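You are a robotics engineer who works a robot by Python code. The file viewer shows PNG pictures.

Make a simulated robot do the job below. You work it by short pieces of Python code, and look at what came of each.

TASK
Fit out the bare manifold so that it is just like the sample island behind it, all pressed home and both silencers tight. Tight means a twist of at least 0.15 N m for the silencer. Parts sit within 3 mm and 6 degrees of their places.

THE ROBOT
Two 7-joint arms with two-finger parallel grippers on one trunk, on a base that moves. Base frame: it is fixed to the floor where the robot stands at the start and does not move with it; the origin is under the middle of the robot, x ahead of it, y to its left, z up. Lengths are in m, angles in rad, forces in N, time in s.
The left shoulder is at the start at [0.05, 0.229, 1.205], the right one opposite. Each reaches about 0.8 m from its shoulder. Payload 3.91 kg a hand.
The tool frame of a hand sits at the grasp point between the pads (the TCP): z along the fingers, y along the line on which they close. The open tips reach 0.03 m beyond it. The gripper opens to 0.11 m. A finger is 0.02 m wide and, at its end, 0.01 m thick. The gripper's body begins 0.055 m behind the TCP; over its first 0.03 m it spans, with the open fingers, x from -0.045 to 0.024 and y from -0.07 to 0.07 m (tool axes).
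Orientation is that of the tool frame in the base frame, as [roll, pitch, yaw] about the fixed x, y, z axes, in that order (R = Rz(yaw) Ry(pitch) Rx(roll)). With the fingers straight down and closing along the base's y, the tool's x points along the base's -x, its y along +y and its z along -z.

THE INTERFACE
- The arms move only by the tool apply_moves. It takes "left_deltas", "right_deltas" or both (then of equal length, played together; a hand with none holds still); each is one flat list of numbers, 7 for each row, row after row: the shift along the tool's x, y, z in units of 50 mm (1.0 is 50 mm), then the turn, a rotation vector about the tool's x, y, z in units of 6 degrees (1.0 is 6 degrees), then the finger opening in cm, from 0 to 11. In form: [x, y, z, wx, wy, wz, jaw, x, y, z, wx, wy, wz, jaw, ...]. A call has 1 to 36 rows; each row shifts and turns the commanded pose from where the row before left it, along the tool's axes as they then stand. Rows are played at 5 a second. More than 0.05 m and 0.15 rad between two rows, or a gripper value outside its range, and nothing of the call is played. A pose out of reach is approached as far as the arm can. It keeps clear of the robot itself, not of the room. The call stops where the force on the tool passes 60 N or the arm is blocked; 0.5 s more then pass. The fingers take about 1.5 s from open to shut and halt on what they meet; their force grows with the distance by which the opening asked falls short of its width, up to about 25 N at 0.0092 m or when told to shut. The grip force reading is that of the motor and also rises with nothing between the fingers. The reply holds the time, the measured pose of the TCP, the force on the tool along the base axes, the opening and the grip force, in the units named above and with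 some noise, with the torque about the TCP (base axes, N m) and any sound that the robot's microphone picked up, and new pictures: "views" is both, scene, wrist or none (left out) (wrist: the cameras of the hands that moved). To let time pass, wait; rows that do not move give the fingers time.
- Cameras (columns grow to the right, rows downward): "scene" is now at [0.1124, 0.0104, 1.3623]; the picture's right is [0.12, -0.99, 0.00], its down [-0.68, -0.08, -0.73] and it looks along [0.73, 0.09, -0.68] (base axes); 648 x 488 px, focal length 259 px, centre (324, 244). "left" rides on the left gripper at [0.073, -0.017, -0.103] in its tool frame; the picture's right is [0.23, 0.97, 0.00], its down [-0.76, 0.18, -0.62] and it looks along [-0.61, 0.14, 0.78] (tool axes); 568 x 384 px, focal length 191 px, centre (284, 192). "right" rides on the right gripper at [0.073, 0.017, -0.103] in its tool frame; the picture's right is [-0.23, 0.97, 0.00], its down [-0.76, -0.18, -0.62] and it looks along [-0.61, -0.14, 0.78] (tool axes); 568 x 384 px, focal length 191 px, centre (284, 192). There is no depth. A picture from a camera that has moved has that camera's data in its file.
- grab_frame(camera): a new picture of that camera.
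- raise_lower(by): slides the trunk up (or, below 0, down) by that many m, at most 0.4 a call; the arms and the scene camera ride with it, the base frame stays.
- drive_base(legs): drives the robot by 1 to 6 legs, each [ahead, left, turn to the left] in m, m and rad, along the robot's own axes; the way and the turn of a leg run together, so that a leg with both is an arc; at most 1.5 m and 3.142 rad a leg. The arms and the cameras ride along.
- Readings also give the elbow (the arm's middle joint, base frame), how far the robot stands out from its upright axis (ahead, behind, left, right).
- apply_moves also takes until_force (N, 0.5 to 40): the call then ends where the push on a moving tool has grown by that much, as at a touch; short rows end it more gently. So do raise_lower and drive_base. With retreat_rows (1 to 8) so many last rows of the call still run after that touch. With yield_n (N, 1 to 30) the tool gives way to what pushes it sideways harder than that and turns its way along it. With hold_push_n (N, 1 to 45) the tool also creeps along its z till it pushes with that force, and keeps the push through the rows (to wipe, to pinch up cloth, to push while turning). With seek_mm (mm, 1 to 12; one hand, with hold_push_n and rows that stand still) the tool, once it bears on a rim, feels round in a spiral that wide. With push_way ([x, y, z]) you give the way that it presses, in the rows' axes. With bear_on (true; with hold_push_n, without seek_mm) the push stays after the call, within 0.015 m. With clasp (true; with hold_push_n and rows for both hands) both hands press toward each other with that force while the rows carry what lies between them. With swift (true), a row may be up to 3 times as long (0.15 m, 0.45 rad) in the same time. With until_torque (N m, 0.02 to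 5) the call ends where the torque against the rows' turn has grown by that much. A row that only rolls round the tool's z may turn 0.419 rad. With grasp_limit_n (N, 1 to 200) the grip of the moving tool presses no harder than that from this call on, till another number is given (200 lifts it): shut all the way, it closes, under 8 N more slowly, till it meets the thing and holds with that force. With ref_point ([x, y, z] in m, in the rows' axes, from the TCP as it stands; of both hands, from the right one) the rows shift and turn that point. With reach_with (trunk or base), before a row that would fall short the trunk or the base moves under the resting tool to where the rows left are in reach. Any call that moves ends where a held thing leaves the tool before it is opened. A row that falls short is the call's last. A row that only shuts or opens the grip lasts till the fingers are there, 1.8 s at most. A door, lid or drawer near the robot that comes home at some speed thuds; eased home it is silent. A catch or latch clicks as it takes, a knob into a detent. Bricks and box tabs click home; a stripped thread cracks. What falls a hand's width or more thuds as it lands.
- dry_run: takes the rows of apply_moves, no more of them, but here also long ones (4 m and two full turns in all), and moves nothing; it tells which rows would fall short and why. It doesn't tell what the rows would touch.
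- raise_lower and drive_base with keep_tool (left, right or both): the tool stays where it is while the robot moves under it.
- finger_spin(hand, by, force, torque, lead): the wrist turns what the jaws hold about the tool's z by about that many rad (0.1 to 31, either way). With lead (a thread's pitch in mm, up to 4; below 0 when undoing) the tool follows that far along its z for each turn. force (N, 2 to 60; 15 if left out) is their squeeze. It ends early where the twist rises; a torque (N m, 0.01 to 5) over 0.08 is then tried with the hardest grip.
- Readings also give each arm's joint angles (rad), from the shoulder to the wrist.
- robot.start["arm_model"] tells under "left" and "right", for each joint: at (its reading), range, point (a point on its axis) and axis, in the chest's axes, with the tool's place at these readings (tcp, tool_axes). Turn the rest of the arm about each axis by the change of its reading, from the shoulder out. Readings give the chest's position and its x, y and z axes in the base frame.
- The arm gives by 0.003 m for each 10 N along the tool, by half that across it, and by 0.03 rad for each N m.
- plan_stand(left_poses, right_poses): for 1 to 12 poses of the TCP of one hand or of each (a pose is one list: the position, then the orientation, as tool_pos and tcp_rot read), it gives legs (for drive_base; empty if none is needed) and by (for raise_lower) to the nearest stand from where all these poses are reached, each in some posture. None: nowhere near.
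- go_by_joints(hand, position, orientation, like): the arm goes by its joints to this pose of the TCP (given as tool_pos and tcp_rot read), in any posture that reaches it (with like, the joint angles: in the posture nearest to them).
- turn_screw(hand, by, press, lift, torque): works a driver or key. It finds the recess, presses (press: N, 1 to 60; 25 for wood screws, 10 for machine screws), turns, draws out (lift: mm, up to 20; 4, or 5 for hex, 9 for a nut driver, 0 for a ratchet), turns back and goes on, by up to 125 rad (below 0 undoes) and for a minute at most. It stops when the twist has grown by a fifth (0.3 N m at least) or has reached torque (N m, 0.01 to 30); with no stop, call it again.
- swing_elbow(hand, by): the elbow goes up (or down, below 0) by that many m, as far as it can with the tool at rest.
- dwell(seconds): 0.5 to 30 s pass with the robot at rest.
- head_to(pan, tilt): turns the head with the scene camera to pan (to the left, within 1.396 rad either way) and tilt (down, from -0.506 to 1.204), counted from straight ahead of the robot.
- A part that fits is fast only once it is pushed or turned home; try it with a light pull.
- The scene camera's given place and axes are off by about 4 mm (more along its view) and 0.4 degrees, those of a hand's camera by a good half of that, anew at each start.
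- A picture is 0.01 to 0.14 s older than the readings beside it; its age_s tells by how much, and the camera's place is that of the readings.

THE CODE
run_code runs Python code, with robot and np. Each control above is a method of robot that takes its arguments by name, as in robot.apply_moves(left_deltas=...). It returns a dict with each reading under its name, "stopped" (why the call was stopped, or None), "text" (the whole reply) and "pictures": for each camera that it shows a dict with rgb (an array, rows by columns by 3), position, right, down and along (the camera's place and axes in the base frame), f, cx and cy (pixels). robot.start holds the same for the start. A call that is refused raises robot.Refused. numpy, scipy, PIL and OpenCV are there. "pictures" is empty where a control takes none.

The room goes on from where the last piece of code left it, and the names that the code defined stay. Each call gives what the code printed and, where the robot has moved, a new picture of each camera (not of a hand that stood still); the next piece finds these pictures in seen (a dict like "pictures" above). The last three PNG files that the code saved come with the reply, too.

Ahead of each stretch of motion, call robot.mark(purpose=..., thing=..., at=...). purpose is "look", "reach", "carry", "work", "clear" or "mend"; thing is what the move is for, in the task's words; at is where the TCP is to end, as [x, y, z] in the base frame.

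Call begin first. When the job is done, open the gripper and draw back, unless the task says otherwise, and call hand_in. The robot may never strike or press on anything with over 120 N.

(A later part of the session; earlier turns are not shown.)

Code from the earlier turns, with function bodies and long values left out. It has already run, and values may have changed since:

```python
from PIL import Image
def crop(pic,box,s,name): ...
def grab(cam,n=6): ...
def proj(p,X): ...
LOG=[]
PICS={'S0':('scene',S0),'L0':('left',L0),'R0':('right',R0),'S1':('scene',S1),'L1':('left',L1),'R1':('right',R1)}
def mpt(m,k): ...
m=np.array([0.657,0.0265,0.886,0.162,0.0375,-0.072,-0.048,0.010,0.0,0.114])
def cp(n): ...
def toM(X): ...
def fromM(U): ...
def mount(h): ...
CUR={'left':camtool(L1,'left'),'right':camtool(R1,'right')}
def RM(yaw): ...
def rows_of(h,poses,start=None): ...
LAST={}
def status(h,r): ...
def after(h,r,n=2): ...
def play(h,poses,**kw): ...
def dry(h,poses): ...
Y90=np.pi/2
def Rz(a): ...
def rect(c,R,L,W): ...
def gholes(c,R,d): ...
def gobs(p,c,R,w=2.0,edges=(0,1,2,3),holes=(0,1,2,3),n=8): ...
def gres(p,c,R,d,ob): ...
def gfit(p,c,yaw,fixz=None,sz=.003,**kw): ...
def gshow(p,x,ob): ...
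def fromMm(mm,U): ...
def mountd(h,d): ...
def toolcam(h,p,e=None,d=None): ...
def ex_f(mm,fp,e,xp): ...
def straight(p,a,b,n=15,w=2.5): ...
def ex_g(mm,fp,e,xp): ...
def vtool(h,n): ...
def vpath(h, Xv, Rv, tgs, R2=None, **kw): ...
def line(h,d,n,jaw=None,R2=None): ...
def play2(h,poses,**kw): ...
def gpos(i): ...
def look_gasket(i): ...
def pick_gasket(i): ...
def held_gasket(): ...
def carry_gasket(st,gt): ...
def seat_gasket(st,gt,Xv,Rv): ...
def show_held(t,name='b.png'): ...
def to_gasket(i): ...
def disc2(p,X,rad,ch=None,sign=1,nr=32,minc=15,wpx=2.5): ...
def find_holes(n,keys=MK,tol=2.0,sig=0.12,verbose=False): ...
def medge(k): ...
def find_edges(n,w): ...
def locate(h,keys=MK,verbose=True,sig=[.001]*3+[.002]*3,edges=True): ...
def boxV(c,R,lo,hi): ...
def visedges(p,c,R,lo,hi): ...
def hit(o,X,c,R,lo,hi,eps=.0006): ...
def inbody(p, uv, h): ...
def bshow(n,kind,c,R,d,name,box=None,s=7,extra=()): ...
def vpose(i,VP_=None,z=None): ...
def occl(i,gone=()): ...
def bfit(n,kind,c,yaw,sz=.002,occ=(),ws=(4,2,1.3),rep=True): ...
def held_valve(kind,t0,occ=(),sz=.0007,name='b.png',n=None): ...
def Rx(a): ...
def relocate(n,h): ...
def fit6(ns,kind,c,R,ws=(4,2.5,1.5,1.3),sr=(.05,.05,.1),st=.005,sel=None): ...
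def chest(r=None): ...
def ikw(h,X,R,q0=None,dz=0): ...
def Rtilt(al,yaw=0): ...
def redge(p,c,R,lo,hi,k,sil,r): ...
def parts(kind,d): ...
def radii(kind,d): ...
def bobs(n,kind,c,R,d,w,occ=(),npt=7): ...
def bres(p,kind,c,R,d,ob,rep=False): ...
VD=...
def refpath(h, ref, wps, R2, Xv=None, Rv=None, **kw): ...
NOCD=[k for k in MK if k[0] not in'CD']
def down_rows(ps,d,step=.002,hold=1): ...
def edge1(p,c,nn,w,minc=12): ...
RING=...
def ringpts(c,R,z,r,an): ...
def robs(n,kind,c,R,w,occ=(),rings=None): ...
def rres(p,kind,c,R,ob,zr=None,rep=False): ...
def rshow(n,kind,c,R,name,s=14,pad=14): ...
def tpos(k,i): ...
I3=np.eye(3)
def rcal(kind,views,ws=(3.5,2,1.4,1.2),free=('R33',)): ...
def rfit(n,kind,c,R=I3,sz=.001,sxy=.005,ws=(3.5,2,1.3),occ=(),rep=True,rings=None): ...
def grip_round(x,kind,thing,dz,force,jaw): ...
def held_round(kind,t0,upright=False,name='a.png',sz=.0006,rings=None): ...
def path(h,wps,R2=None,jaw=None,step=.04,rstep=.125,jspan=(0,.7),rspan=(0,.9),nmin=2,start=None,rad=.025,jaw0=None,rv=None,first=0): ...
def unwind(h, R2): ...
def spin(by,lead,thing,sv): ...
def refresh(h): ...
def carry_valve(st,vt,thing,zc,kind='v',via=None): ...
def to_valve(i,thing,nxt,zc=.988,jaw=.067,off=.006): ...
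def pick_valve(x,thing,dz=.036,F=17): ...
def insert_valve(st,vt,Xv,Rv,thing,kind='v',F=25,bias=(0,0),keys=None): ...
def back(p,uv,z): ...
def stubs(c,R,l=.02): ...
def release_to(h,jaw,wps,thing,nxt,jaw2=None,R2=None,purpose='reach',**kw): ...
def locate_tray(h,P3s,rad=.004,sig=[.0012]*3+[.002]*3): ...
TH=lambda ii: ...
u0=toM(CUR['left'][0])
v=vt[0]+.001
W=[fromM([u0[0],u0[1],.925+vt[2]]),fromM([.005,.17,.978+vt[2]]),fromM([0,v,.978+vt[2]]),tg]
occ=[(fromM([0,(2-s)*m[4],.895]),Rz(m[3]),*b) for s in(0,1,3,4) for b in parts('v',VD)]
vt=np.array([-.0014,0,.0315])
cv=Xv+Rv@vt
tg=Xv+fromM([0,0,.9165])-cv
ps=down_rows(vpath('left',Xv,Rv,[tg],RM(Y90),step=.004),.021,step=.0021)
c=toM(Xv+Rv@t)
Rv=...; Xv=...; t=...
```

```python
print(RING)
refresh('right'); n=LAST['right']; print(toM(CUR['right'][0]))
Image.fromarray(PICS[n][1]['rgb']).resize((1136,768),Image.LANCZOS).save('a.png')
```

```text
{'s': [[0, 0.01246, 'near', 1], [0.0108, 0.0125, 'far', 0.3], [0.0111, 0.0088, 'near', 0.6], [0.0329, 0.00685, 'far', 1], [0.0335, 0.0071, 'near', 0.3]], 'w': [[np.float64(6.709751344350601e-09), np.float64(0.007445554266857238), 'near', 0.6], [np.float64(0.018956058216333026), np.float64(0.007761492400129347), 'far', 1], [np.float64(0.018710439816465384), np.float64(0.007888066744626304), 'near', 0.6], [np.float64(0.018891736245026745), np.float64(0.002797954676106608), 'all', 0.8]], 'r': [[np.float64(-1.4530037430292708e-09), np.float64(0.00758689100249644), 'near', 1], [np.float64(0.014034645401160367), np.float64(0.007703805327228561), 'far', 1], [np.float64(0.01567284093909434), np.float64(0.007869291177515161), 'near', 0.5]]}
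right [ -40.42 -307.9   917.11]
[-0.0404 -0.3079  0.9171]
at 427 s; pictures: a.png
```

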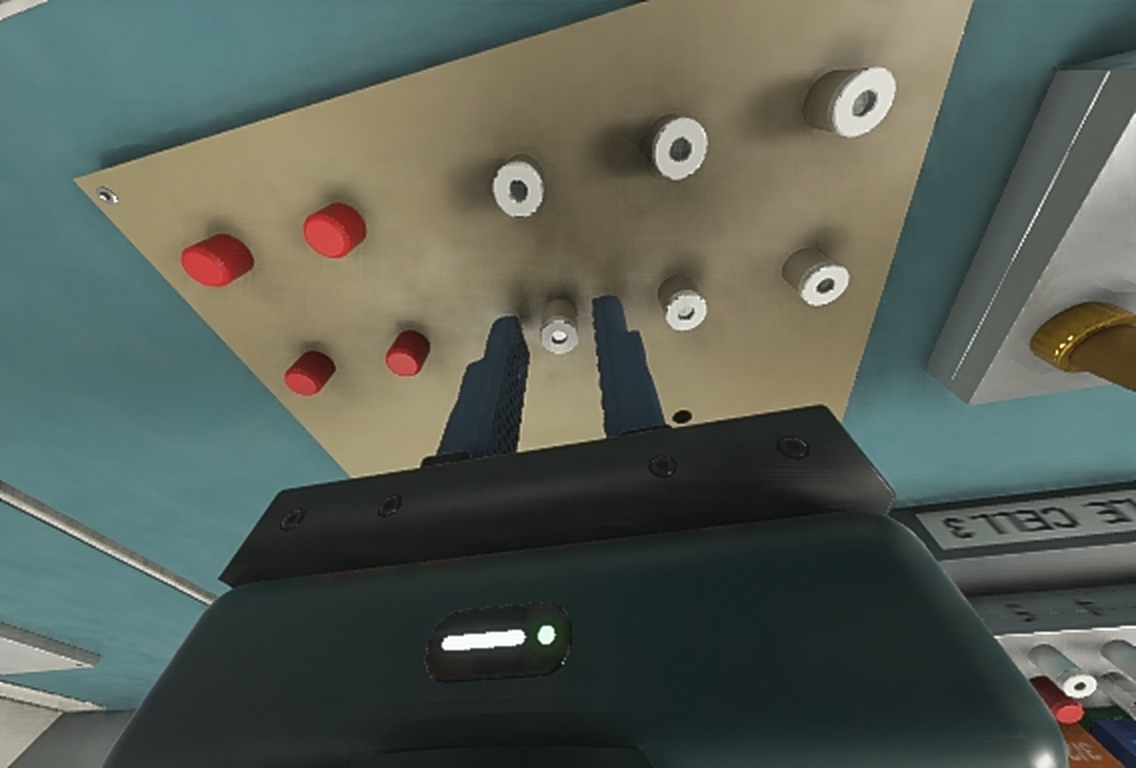

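```python
TP={'w':[(-.095,-.21),(-.095,-.26),(-.095,-.31),(-.04,-.21),(-.04,-.26),(-.04,-.31)],'r':[(-.095,-.38),(-.095,-.43),(-.04,-.38),(-.04,-.43)]}
u0=toM(CUR['left'][0])
W=[fromM([u0[0],u0[1],1.005]),fromM([-.04,.36,1.04])]
n,r=release_to('left',.068,W,'blanking plate','blanking plate',jaw2=.08,R2=RM(Y90),purpose='clear',rad=.025,first=.010)
refresh('right'); n=LAST['right']
for k in 'wr':
    for i in range(len(TP[k])): rfit(n,k,tpos(k,i),sz=.0005)
PICS['S10']=('scene',grab('scene',8)); crop(PICS['S10'][1],(270,170,430,360),6,'a.png')
```

```text
left t=428.4 M [  0.11   0.59 926.79] yaw 90.27 tilt [ 0.05 -0.05] F [-0.9, 0.4, 0.0] Mo [-0.03, -0.03, -0.01] open 0.0681 grip 0.1 stopped: None
   >> ["left joints allow a turn about the tool's z of: [2.793, -3.316]"]
left t=431.7 M [ -40.3   358.36 1026.36] yaw 90.00 tilt [ 0.13 -0.2 ] F [-0.9, 0.1, 0.2] Mo [0.01, 0.03, -0.04] open 0.0803 grip 0.2 stopped: None
   >> ["left joints allow a turn about the tool's z of: [1.92, -3.84]"]
right [ -39.71 -309.18  915.67]
  w M [ -93.35 -209.42  870.19] (0: 13 0.01 0.11) (1: 15 -0.09 0.16) (2: 9 -0.53 0.22) (3: 16 0.44 0.24)
  w M [ -93.48 -259.3   870.29] (0: 6 -0.00 0.17) (1: 15 -0.06 0.13) (2: 13 -0.35 0.36) (3: 16 0.28 0.21)
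  w M [ -93.48 -309.19  870.17] (0: 10 -0.18 0.28) (1: 15 -0.11 0.19) (2: 13 -0.11 0.28) (3: 16 0.03 0.20)
  w M [ -38.28 -209.33  870.08] (0: 13 -0.01 0.12) (1: 15 -0.14 0.07) (2: 13 -0.30 0.16) (3: 16 0.02 0.08)
  w M [ -38.4  -259.4   870.23] (0: 13 -0.02 0.10) (1: 15 -0.11 0.12) (2: 13 -0.46 0.24) (3: 16 0.50 0.23)
  w M [ -38.52 -308.43  870.44] (0: 13 0.00 0.65) (1: 13 -0.09 0.83) (2: 7 -0.30 0.42) (3: 9 -0.07 0.59)
  r M [ -93.42 -379.17  870.71] (0: 13 -0.03 0.07) (1: 15 0.03 0.16) (2: 11 0.70 0.40)
  r M [ -93.48 -429.2   870.55] (0: 13 0.01 0.08) (1: 15 0.27 0.47) (2: 9 0.92 0.34)
  r M [ -38.6  -379.12  870.92] (0: 13 0.08 0.11) (1: 15 0.18 0.19) (2: 4 0.44 0.41)
  r M [ -38.5  -429.15  870.73] (0: 13 0.08 0.10) (1: 15 0.18 0.31) (2: 4 0.05 0.73)
at 432 s; pictures: scene, left, a.png
```

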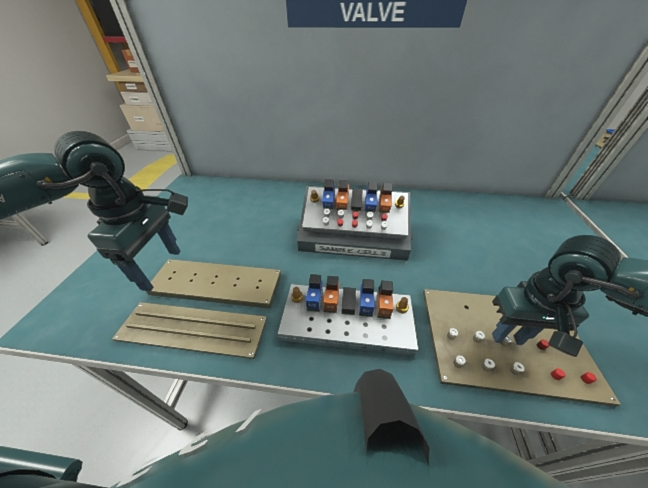

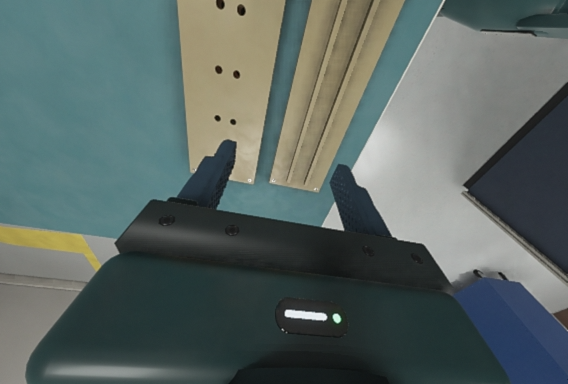

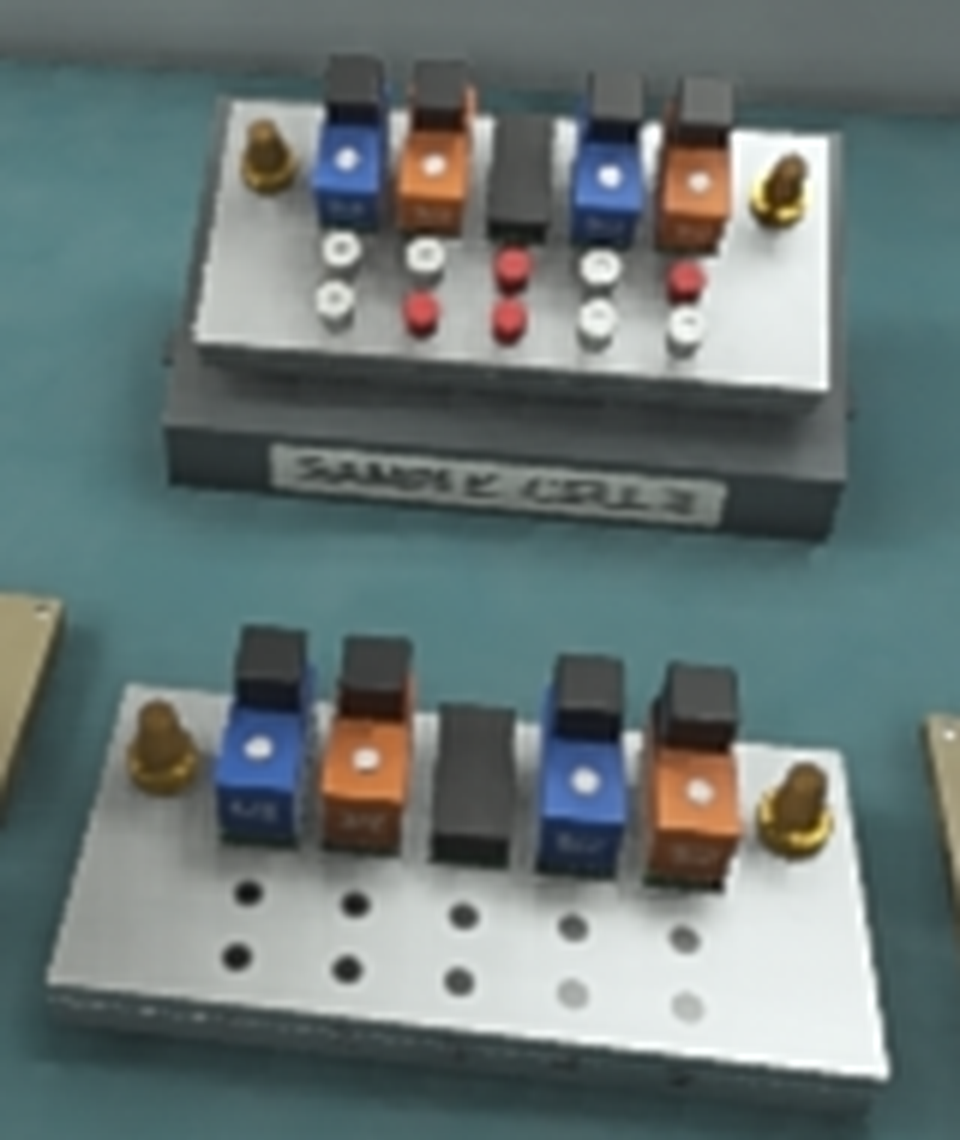

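```python
n=LAST['right']; x=fromM([-.0385,-.3093,.8704]); rshow(n,'w',x,I3,'b.png')
t=grip_round(x,'w','white push-in fitting',.0325,17,.022)
```

```text
right t=433.2 M [ -38.24 -309.5   902.36] yaw 0.13 tilt [-0.24 -0.21] F [-0.1, 0.1, 0.2] Mo [0.02, 0.0, -0.01] open 0.0148 grip 16.4 stopped: None
   >> ["right joints allow a turn about the tool's z of: [5.411, -0.698]"]
  w M [ -38.16 -309.54  869.96] (0: 9 0.03 0.23) (1: 6 0.02 0.28) (2: 7 0.05 1.35) (3: 12 0.35 0.30)
in tool [ 0.0325  0.1062 32.3981]
at 433 s; pictures: scene, right, b.png, a.png
```

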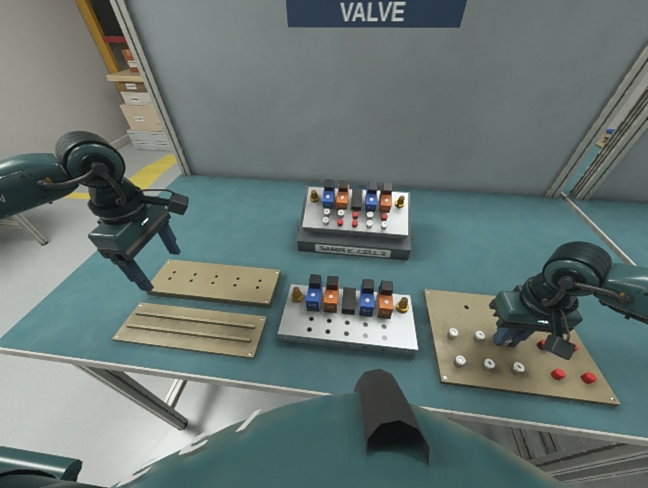

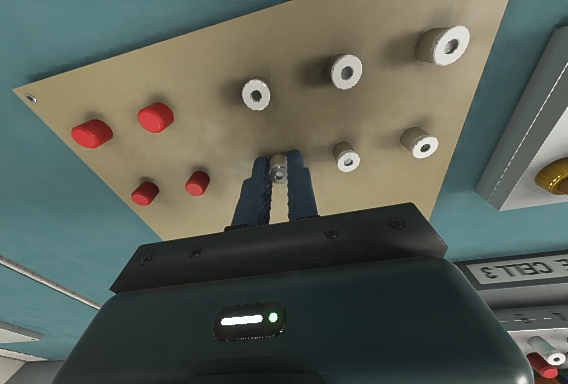

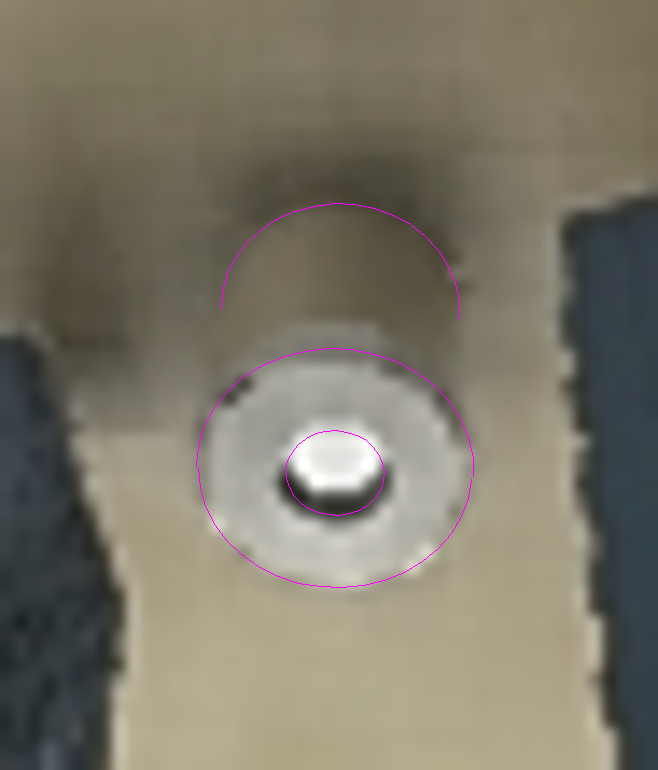

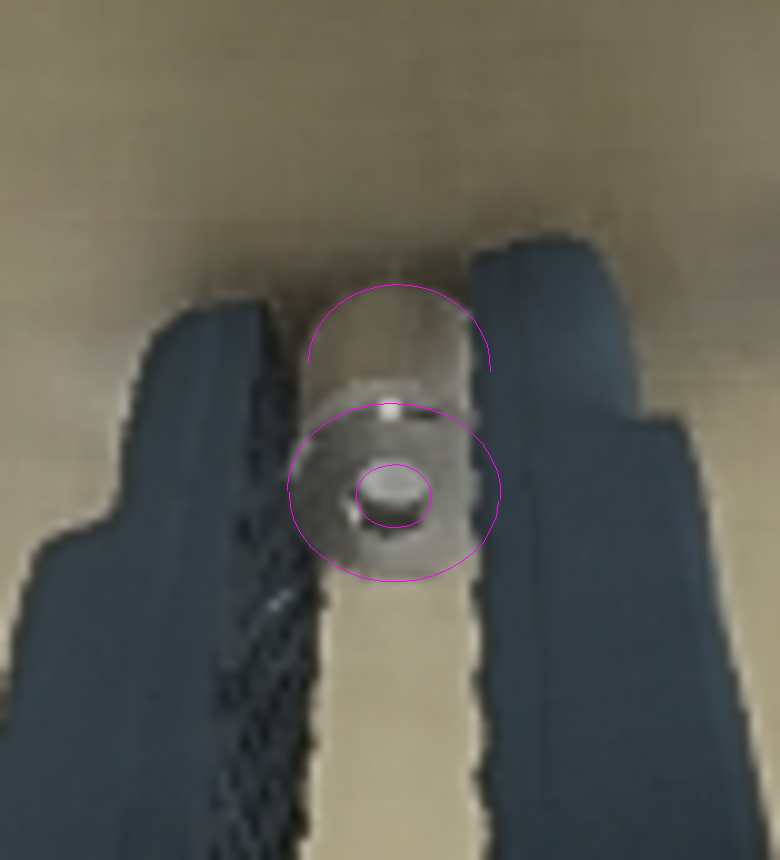

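```python
PORT=[k for k in NOCD if k[0] in'AB']; FILLED={}
def free(): return [k for k in PORT if k not in FILLED]
def carry_fit(key,t,thing,zc=.914,hov=.019):
    u0=toM(CUR['right'][0]); g=toM(mpt(m,key)); ul=min(g[0],-.056) if key[0]=='B' else -.076
    tg=fromM([g[0],g[1],m[2]+hov+t[2]])
    W=[fromM([u0[0],u0[1],zc+t[2]])]
    if u0[1]<-.2 and u0[0]>ul+.005: W.append(fromM([ul,-.15,zc+t[2]]))
    W+=[fromM([ul,g[1]-.025,zc+t[2]]),tg]
    ps=path('right',W,RM(0),rad=.016,step=.032,first=.006)
    robot.mark(purpose='carry',thing=thing,at=list(map(float,tg)))
    r=play('right',ps); print('aim',np.round(toM(tg)*1000,2),len(ps))
    return locate('right',free(),edges=len(free())<5)
Xv,Rv,_=carry_fit(('B',0),t,'white push-in fitting')
t2=held_round('w',t)
```

```text
right t=437.2 M [-47.46  73.8  942.3 ] yaw 0.21 tilt [-0.15  0.23] F [-0.4, 0.1, 1.0] Mo [0.02, 0.02, 0.0] open 0.0142 grip 14.8 stopped: None
   >> ["right joints allow a turn about the tool's z of: [4.887, -1.396]"]
aim [-46.96  73.97 940.27] 18
 located R92 5 holes rms 0.04 [] M [-48.91  72.89 942.77] vs kin [-1.45 -0.91  0.47] rot [ 0.6  0.7 -6. ]
  w M [-49.09  73.31 910.53] (0: 5 0.20 0.41) (1: 6 -0.01 0.34) (2: 4 -0.92 0.89) (3: 13 0.35 0.64)
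in tool [ 0.2703  0.279  32.2439]
at 437 s; pictures: scene, right, a.png
```

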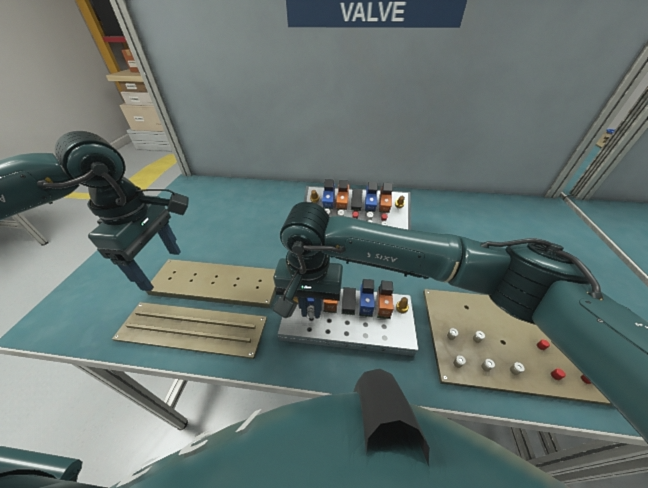

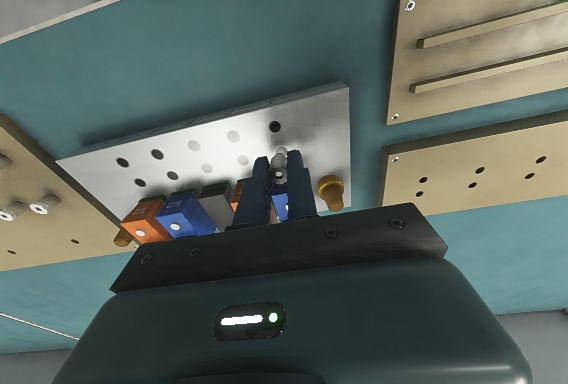

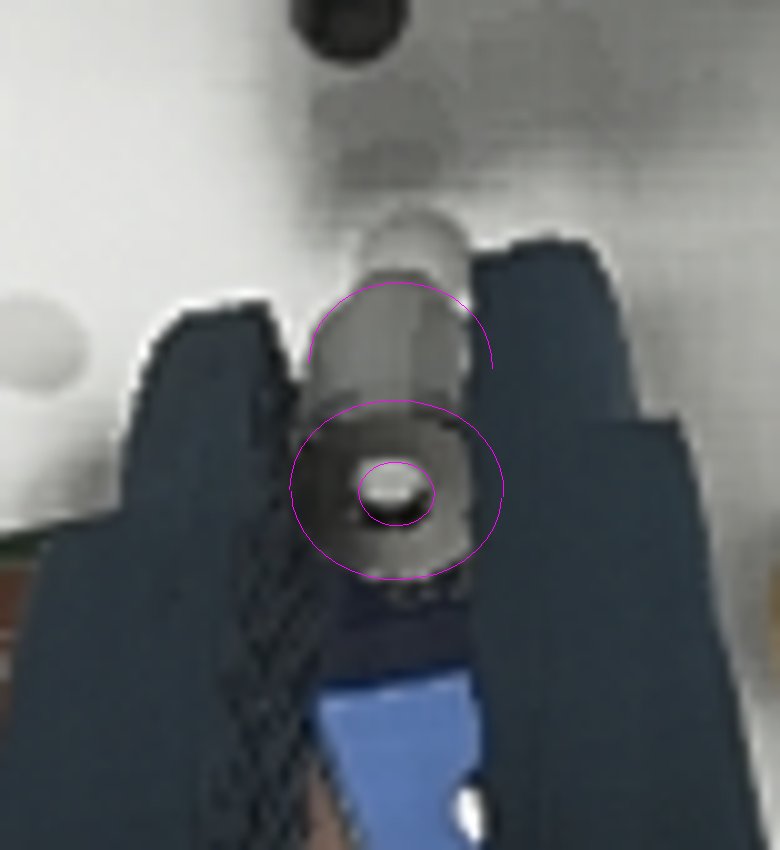

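```python
def lower_fit(key,t,Xv,Rv,thing,z1=.0135,F=5,depth=.0135):
    cv=Xv+Rv@t; tg=Xv+(mpt(m,key)+[0,0,z1])-cv
    ps=down_rows(vpath('right',Xv,Rv,[tg],RM(0),step=.005),depth,step=.0018)
    robot.mark(purpose='work',thing=thing,at=list(map(float,mpt(m,key)+[0,0,t[2]])))
    r=play('right',ps,until_force=F)
    keys=[k for k in free() if k!=key]
    Xv,Rv,_=locate('right',keys,edges=len(keys)<5); c=toM(Xv+Rv@t)-toM(mpt(m,key)); print('part off port',np.round(c*1000,2)); return Xv,Rv,c
t=np.array([.0001,0,.0324])
Xv,Rv,c=lower_fit(('B',0),t,Xv,Rv,'white push-in fitting')
t2=held_round('w',t)
```

```text
right t=439.7 M [-45.25  74.46 920.48] yaw 0.03 tilt [ 0.35 -0.08] F [-0.7, -0.9, 3.0] Mo [-0.01, -0.03, 0.0] open 0.0142 grip 15.4 stopped: None
   >> ["right joints allow a turn about the tool's z of: [4.887, -1.396]", 'heard: snap']
 located R93 7 holes rms 0.04 [] M [-46.46  74.09 920.86] vs kin [-1.21 -0.37  0.38] rot [ 0.3 -0.  -6.2]
part off port [ 0.19  0.13 -0.41]
  w M [-46.6   73.8  888.44] (0: 8 -0.06 0.33) (1: 5 -0.14 0.23) (2: 5 -0.02 0.90) (3: 11 0.50 0.55)
in tool [-0.067  -0.2888 32.4188]
at 440 s; pictures: scene, right, a.png
```

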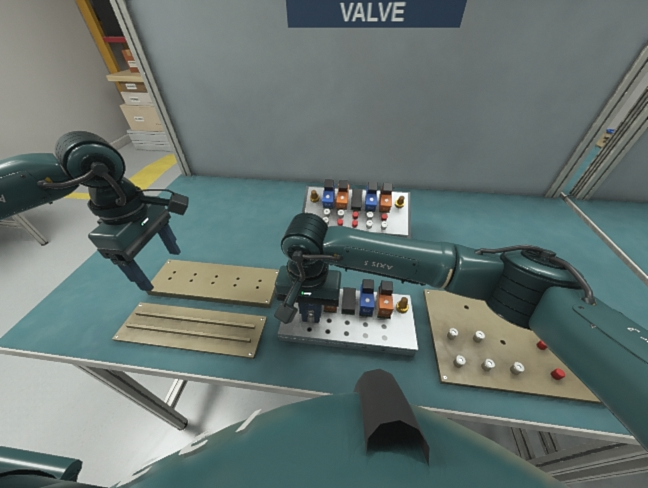

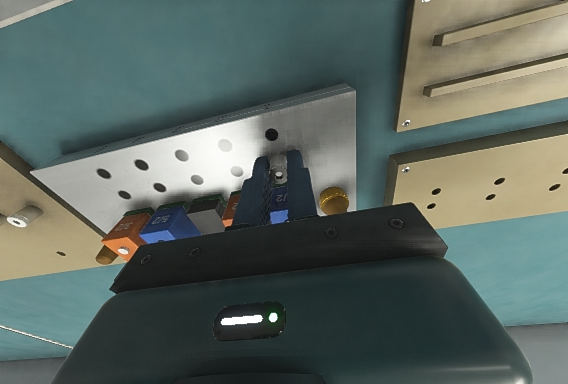

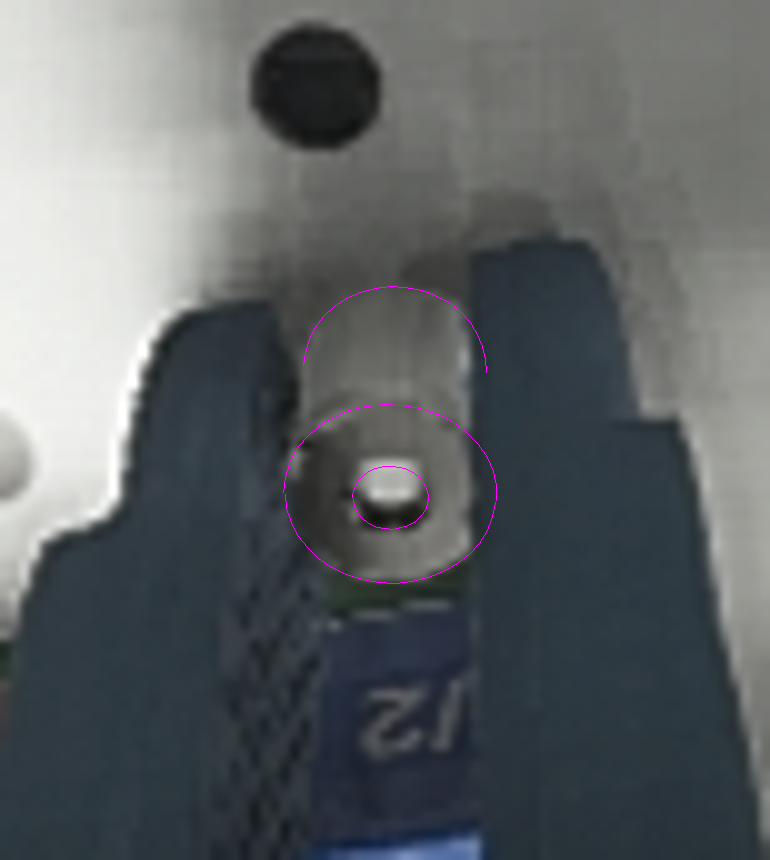

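```python
NAME={'w':'white push-in fitting','r':'red blanking plug'}
def to_fit(prev,k,i,hov=.014,zc=.951):
    u0=toM(CUR['right'][0]); g=toM(tpos(k,i))+[.001,.0005,0]
    W=[fromM([u0[0],u0[1],zc])]
    if u0[0]>-.058 and u0[1]>-.05: W.append(fromM([-.058,max(u0[1]-.06,-.10),zc]))
    if g[0]>-.05: W.append(fromM([-.056,-.14,zc]))
    W+=[fromM([g[0],g[1]+.012,zc-.008]),fromM([g[0],g[1],.8704+.0325+hov])]
    n,r=release_to('right',.023,W,NAME[prev],NAME[k],jaw2=.03,R2=RM(0),rad=.018,step=.036,first=.008,jspan=(.3,.8))
    n=LAST['right']; oth=[]
    for kk in'wr':
        for j in range(len(TP[kk])):
            if (kk,j) in USED or (kk,j)==(k,i): continue
            uv=proj(cp(n),tpos(kk,j))
            if 30<uv[0]<540 and 30<uv[1]<200 and abs(TP[kk][j][1]-g[1])<.11 and not(TP[kk][j][0]>g[0]+.01 and abs(TP[kk][j][1]-g[1])<.06): oth.append(rfit(n,kk,tpos(kk,j),sz=.0007,rep=False)-tpos(kk,j))
    d=np.median(oth,0) if oth else np.zeros(3); print('others',len(oth),np.round(Rz(m[3]).T@d*1000,2))
    x=rfit(n,k,tpos(k,i)+d,sz=.0005,sxy=.002); rshow(n,k,x,I3,'b.png',s=10,pad=25); USED.append((k,i)); return x
USED=[('w',5)]; FILLED[('B',0)]='w'
x=to_fit('w','w',4)
```

```text
right t=440.3 M [-44.15  76.06 920.48] yaw 0.06 tilt [ 0.27 -0.08] F [0.3, 0.2, 1.0] Mo [0.01, 0.01, -0.03] open 0.0235 grip 0.1 stopped: None
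   >> ["right joints allow a turn about the tool's z of: [4.887, -1.396]"]
right t=443.7 M [ -39.55 -261.32  916.67] yaw 0.06 tilt [-0.12  0.17] F [-0.9, 1.0, -1.0] Mo [-0.03, 0.03, -0.01] open 0.0303 grip 0.1 stopped: None
   >> ["right joints allow a turn about the tool's z of: [5.236, -0.873]"]
others 4 [ 1.73 -0.05 -0.02]
  w M [ -38.35 -260.25  870.67] (0: 10 0.14 0.48) (1: 15 0.02 0.27) (2: 5 -0.69 0.77) (3: 10 -0.08 0.58)
at 444 s; pictures: scene, right, b.png
```

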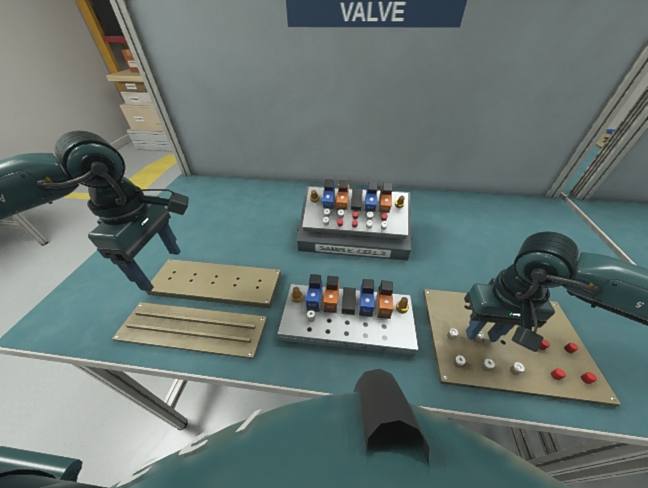

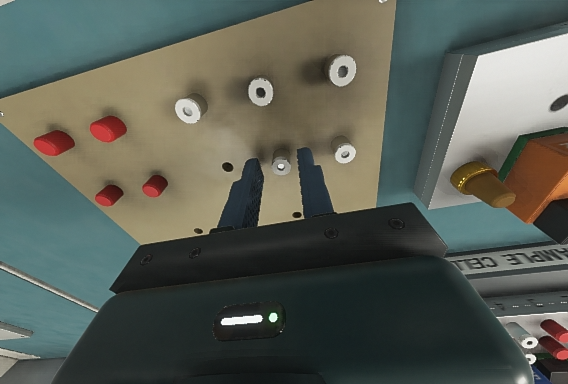

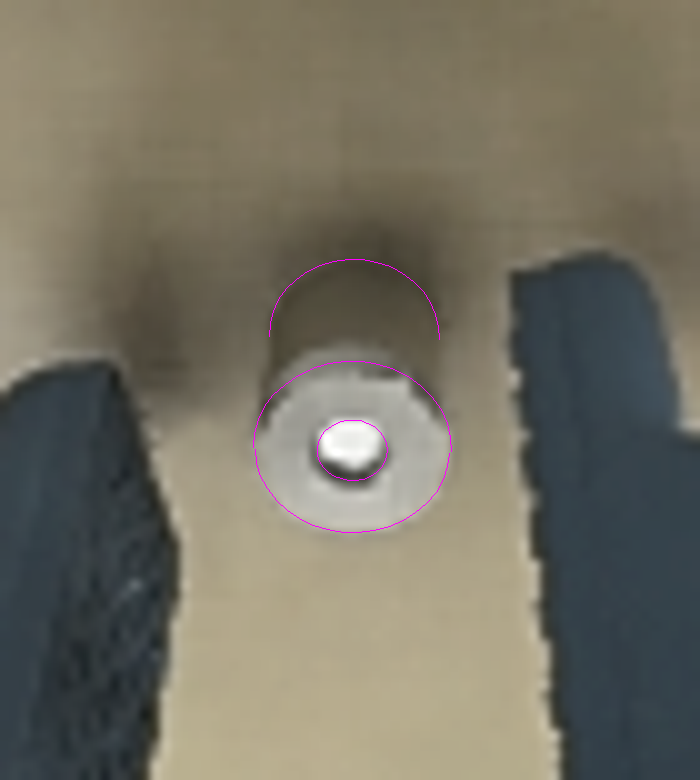

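```python
def do_fit(x,k,key):
    t=grip_round(x,k,NAME[k],.0325,17,.022)
    if not(.012<LOG[-1]['right_opening']<.017) or abs(t[0])>.003: print('ODD GRIP'); return False
    Xv,Rv,oh=carry_fit(key,t,NAME[k])
    if not(.012<LOG[-1]['right_opening']<.017): print('LOST'); return False
    t2=held_round(k,t,name='b.png')
    if np.linalg.norm((t2-t)[[0,2]])>.0012 or np.linalg.norm(Xv-CUR['right'][0])>.005: print('CHECK'); return False
    t=(t+t2)/2; t[1]=0
    Xv,Rv,c=lower_fit(key,t,Xv,Rv,NAME[k]); snap='snap' in LOG[-1]['text']
    globals().update(t=t,Xv=Xv,Rv=Rv)
    held_round(k,t)
    if snap and c[2]<.0012: FILLED[key]=k; return True
    print('NOT HOME YET'); return False
ok=do_fit(x,'w',('B',1)); print(ok)
```

```text
right t=445.2 M [ -39.25 -260.4   902.85] yaw 0.06 tilt [ 0.18 -0.57] F [0.1, 0.0, 1.5] Mo [-0.03, 0.01, 0.01] open 0.0151 grip 14.6 stopped: None
   >> ["right joints allow a turn about the tool's z of: [5.236, -0.873]"]
  w M [ -38.73 -260.57  870.43] (0: 4 -0.06 0.04) (1: 6 0.01 0.16) (2: 3 0.62 0.86) (3: 9 0.08 0.39)
in tool [-0.6755  0.1312 32.424 ]
right t=448.6 M [-45.82  38.14 942.3 ] yaw -0.01 tilt [-0.   0.4] F [-0.5, 0.2, -0.1] Mo [0.01, 0.01, 0.0] open 0.0151 grip 15.0 stopped: None
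   >> ["right joints allow a turn about the tool's z of: [4.712, -1.396]"]
aim [-46.96  36.98 940.3 ] 15
 located R97 4 holes rms 0.06 [] M [-47.44  36.66 942.54] vs kin [-1.62 -1.48  0.24] rot [-0.3  0.7 -5.8]
  w M [-46.66  37.12 910.17] (0: 6 -0.09 0.28) (1: 7 0.02 0.19) (2: 5 -0.11 1.05) (3: 11 0.40 0.61)
in tool [-0.7662  0.2533 32.378 ]
right t=450.9 M [-46.4   36.83 922.98] yaw -0.00 tilt [-0.13  0.18] F [-0.6, 2.7, 0.0] Mo [0.1, 0.04, 0.02] open 0.0151 grip 14.4 stopped: None
   >> ["right joints allow a turn about the tool's z of: [4.887, -1.396]"]
 located R98 6 holes rms 0.05 [] M [-47.77  36.48 922.09] vs kin [-1.37 -0.35 -0.89] rot [ 0.4  0.6 -4.8]
part off port [-0.03 -0.4   0.81]
  w M [-46.92  36.59 889.55] (0: 8 -0.22 0.32) (1: 6 0.04 0.13) (2: 1 2.13 0.00) (3: 9 0.23 0.50)
in tool [-0.7819  0.0046 32.5392]
NOT HOME YET
False
at 451 s; pictures: scene, right, b.png, a.png
```

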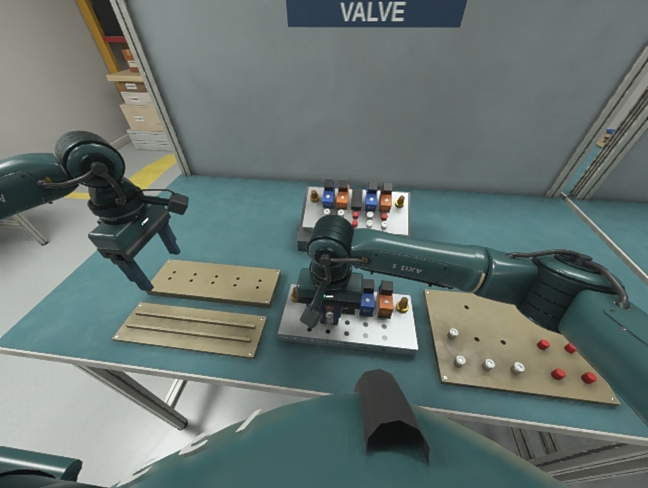

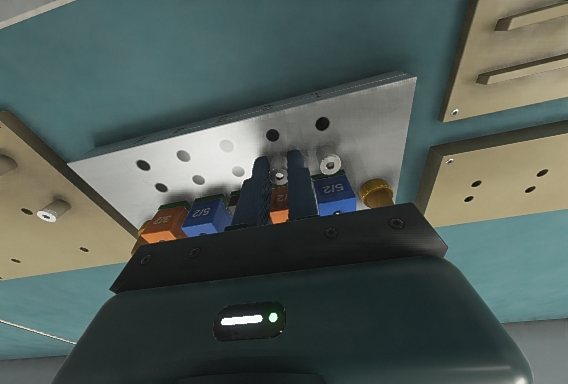

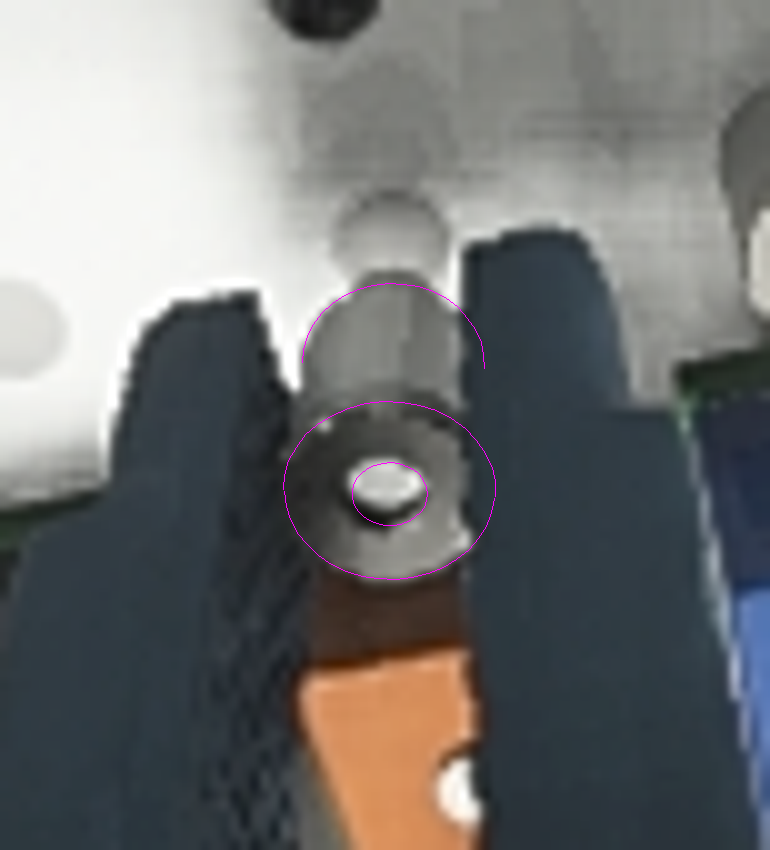

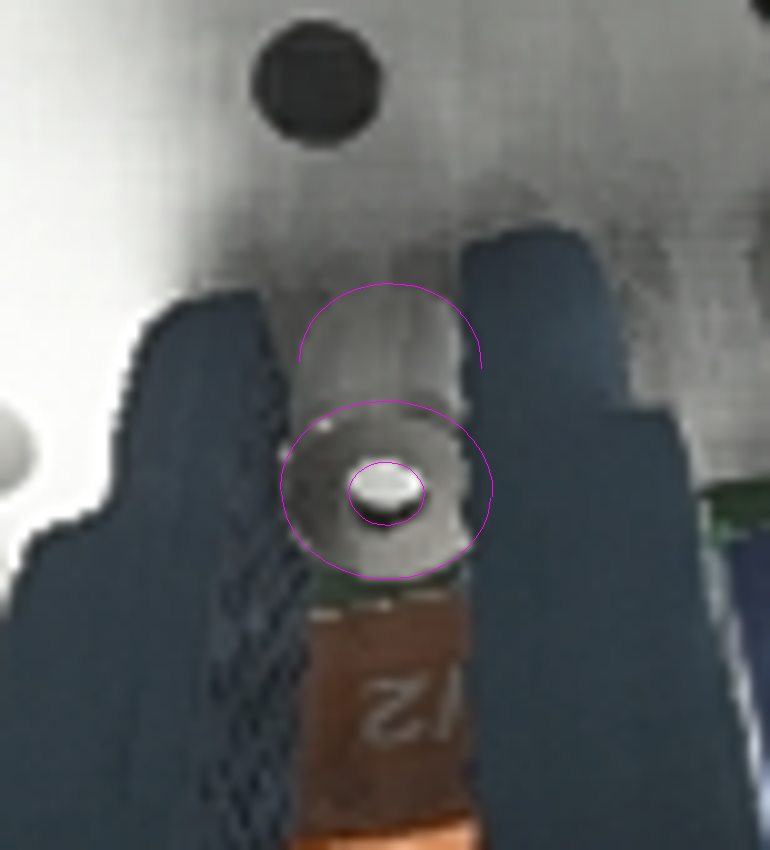

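```python
def press_fit(key,t,k,F=12,n=4):
    robot.mark(purpose='work',thing=NAME[k],at=list(map(float,mpt(m,key)+[0,0,t[2]])))
    r=play('right',line('right',[0,0,0],n),hold_push_n=F); keys=[q for q in free() if q!=key]
    Xv,Rv,_=locate('right',keys,edges=len(keys)<5); c=toM(Xv+Rv@t)-toM(mpt(m,key)); print('part off port',np.round(c*1000,2)); return 'snap' in r['text'],c
snap,c=press_fit(('B',1),t,'w'); held_round('w',t)
```

```text
right t=451.9 M [-45.51  37.87 919.6 ] yaw 0.14 tilt [-0.3   0.23] F [-1.7, 1.0, 13.7] Mo [0.04, 0.04, 0.0] open 0.0151 grip 14.8 stopped: None
   >> ["right joints allow a turn about the tool's z of: [4.887, -1.396]", 'heard: snap']
 located R99 6 holes rms 0.04 [] M [-47.67  36.76 920.58] vs kin [-2.16 -1.1   0.98] rot [ 0.5  0.6 -7.3]
part off port [ 0.17 -0.1  -0.69]
  w M [-46.8   36.33 888.36] (0: 4 -0.18 0.21) (1: 6 0.12 0.17) (2: 5 0.22 1.24) (3: 10 0.31 0.44)
in tool [-0.7082 -0.5497 32.2243]
at 452 s; pictures: scene, a.png
```

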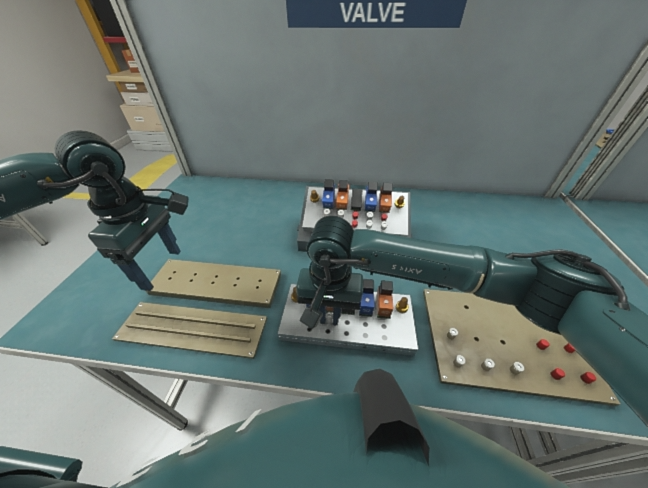

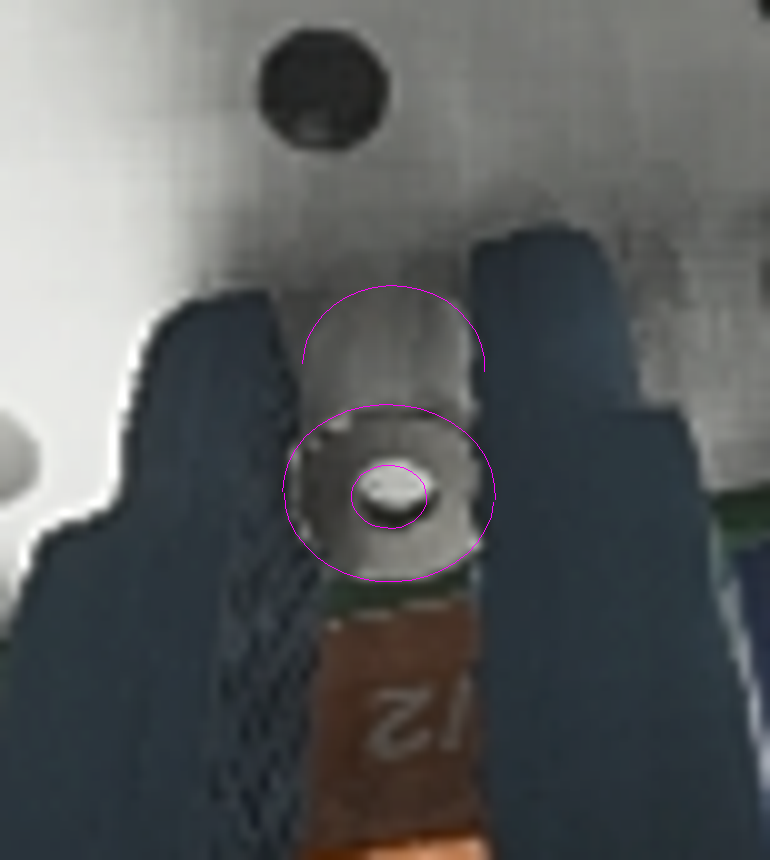

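```python
FILLED[('B',1)]='w'
def do_fit(x,k,key):
    t=grip_round(x,k,NAME[k],.0325,17,.022)
    if not(.012<LOG[-1]['right_opening']<.017) or abs(t[0])>.003: print('ODD GRIP'); return False
    Xv,Rv,oh=carry_fit(key,t,NAME[k],hov=.017)
    globals().update(t=t,Xv=Xv,Rv=Rv)
    if not(.012<LOG[-1]['right_opening']<.017): print('LOST'); return False
    t2=held_round(k,t,name='b.png')
    if np.linalg.norm((t2-t)[[0,2]])>.0012 or np.linalg.norm(Xv-CUR['right'][0])>.005: print('CHECK'); return False
    t=(t+t2)/2; t[1]=0
    return seat_fit(k,key,t,Xv,Rv)
def seat_fit(k,key,t,Xv,Rv):
    Xv,Rv,c=lower_fit(key,t,Xv,Rv,NAME[k],F=8,depth=.0165); snap='snap' in LOG[-1]['text']
    globals().update(t=t,Xv=Xv,Rv=Rv,pushed=False)
    if not snap and c[2]<.004 and np.hypot(*c[:2])<.0015: snap,c=press_fit(key,t,k); globals().update(pushed=True)
    held_round(k,t)
    if snap and c[2]<.0012: FILLED[key]=k; return True
    print('NOT HOME YET'); return False
x=to_fit('w','r',2,hov=.017,zc=.955)
```

```text
right t=453.4 M [-45.5   38.1  919.88] yaw 0.10 tilt [-0.29  0.22] F [0.4, -0.4, 1.1] Mo [0.03, 0.0, -0.01] open 0.0229 grip 0.0 stopped: None
   >> ["right joints allow a turn about the tool's z of: [4.887, -1.396]"]
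right t=457.5 M [ -39.9  -381.97  916.46] yaw -0.01 tilt [ 0.3 -0.2] F [-0.4, -0.2, -0.1] Mo [-0.01, 0.02, 0.01] open 0.03 grip 0.1 stopped: None
   >> ["right joints allow a turn about the tool's z of: [5.585, -0.349]"]
others 4 [ 0.73  0.7  -0.1 ]
  r M [ -39.5  -379.43  870.51] (0: 13 0.04 0.09) (1: 15 0.04 0.09) (2: 8 0.06 0.28)
at 457 s; pictures: scene, right, b.png
```

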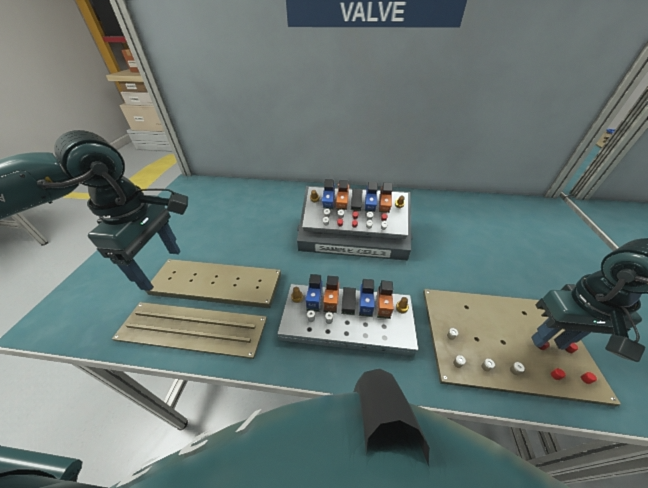

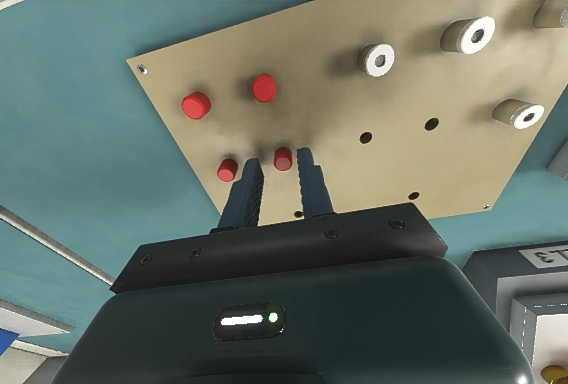

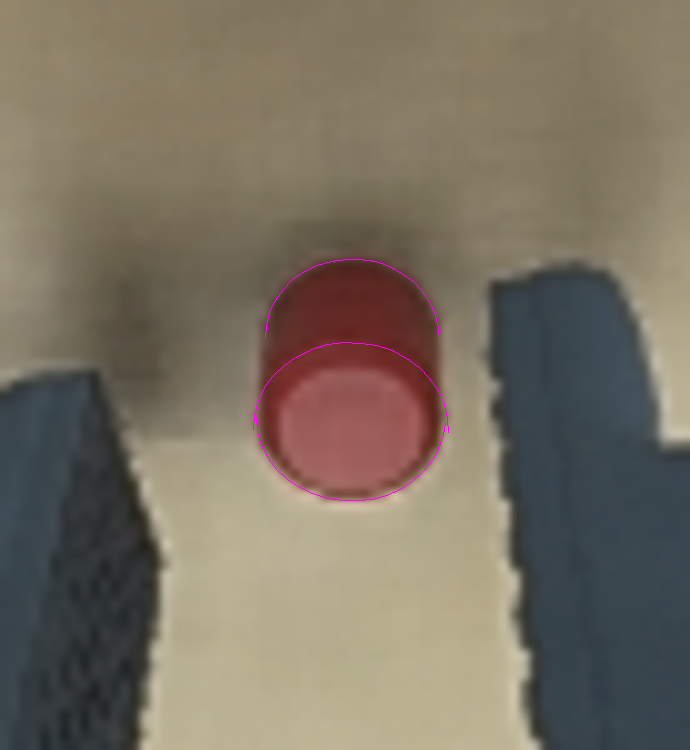

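```python
ok=do_fit(x,'r',('B',2)); print(ok)
```

```text
right t=459.1 M [ -38.8  -380.92  904.35] yaw 0.09 tilt [-0.32 -0.05] F [0.4, 0.8, 0.7] Mo [0.04, 0.03, -0.01] open 0.0145 grip 14.5 stopped: None
   >> ["right joints allow a turn about the tool's z of: [5.585, -0.349]"]
  r M [ -38.61 -381.1   871.74] (0: 9 -0.10 0.16) (1: 6 0.01 0.24) (2: 7 0.33 0.31)
in tool [-0.0129 -0.1239 32.6173]
right t=463.2 M [-45.19   2.02 938.86] yaw 0.10 tilt [ 0.29 -0.  ] F [0.3, 0.3, -0.3] Mo [0.02, 0.01, -0.01] open 0.0145 grip 14.8 stopped: None
   >> ["right joints allow a turn about the tool's z of: [4.887, -1.396]"]
aim [-46.96  -0.   938.49] 18
few features
Traceback (most recent call last):
  File "code117", line 1, in <module>
    ok=do_fit(x,'r',('B',2)); print(ok)
  File "code116", line 5, in do_fit
    Xv,Rv,oh=carry_fit(key,t,NAME[k],hov=.017)
             ~~~~~~~~~^^^^^^^^^^^^^^^^^^^^^^^^
  File "code111", line 12, in carry_fit
    return locate('right',free(),edges=len(free())<5)
  File "code44", line 23, in locate
    if verbose: print(' located',n,len(oh),'holes rms %.2f'%(np.sqrt(((proj(cp(n),P3)-UV)**2).mean()) if len(oh) else 0),[(k,len(P_),round(float(np.median(linedist(cp(n),A,B,P_))),2)) for k,A,B,P_ in oe],'M',np.round(toM(X)*1000,2),'vs kin',np.round((toM(X)-toM(CUR[h][0]))*1000,2),'rot',np.round(NZ[n][3:]*1000,1))
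                                                                                  ^^
UnboundLocalError: cannot access local variable 'P3' where it is not associated with a value
at 463 s; pictures: scene, right, a.png
```

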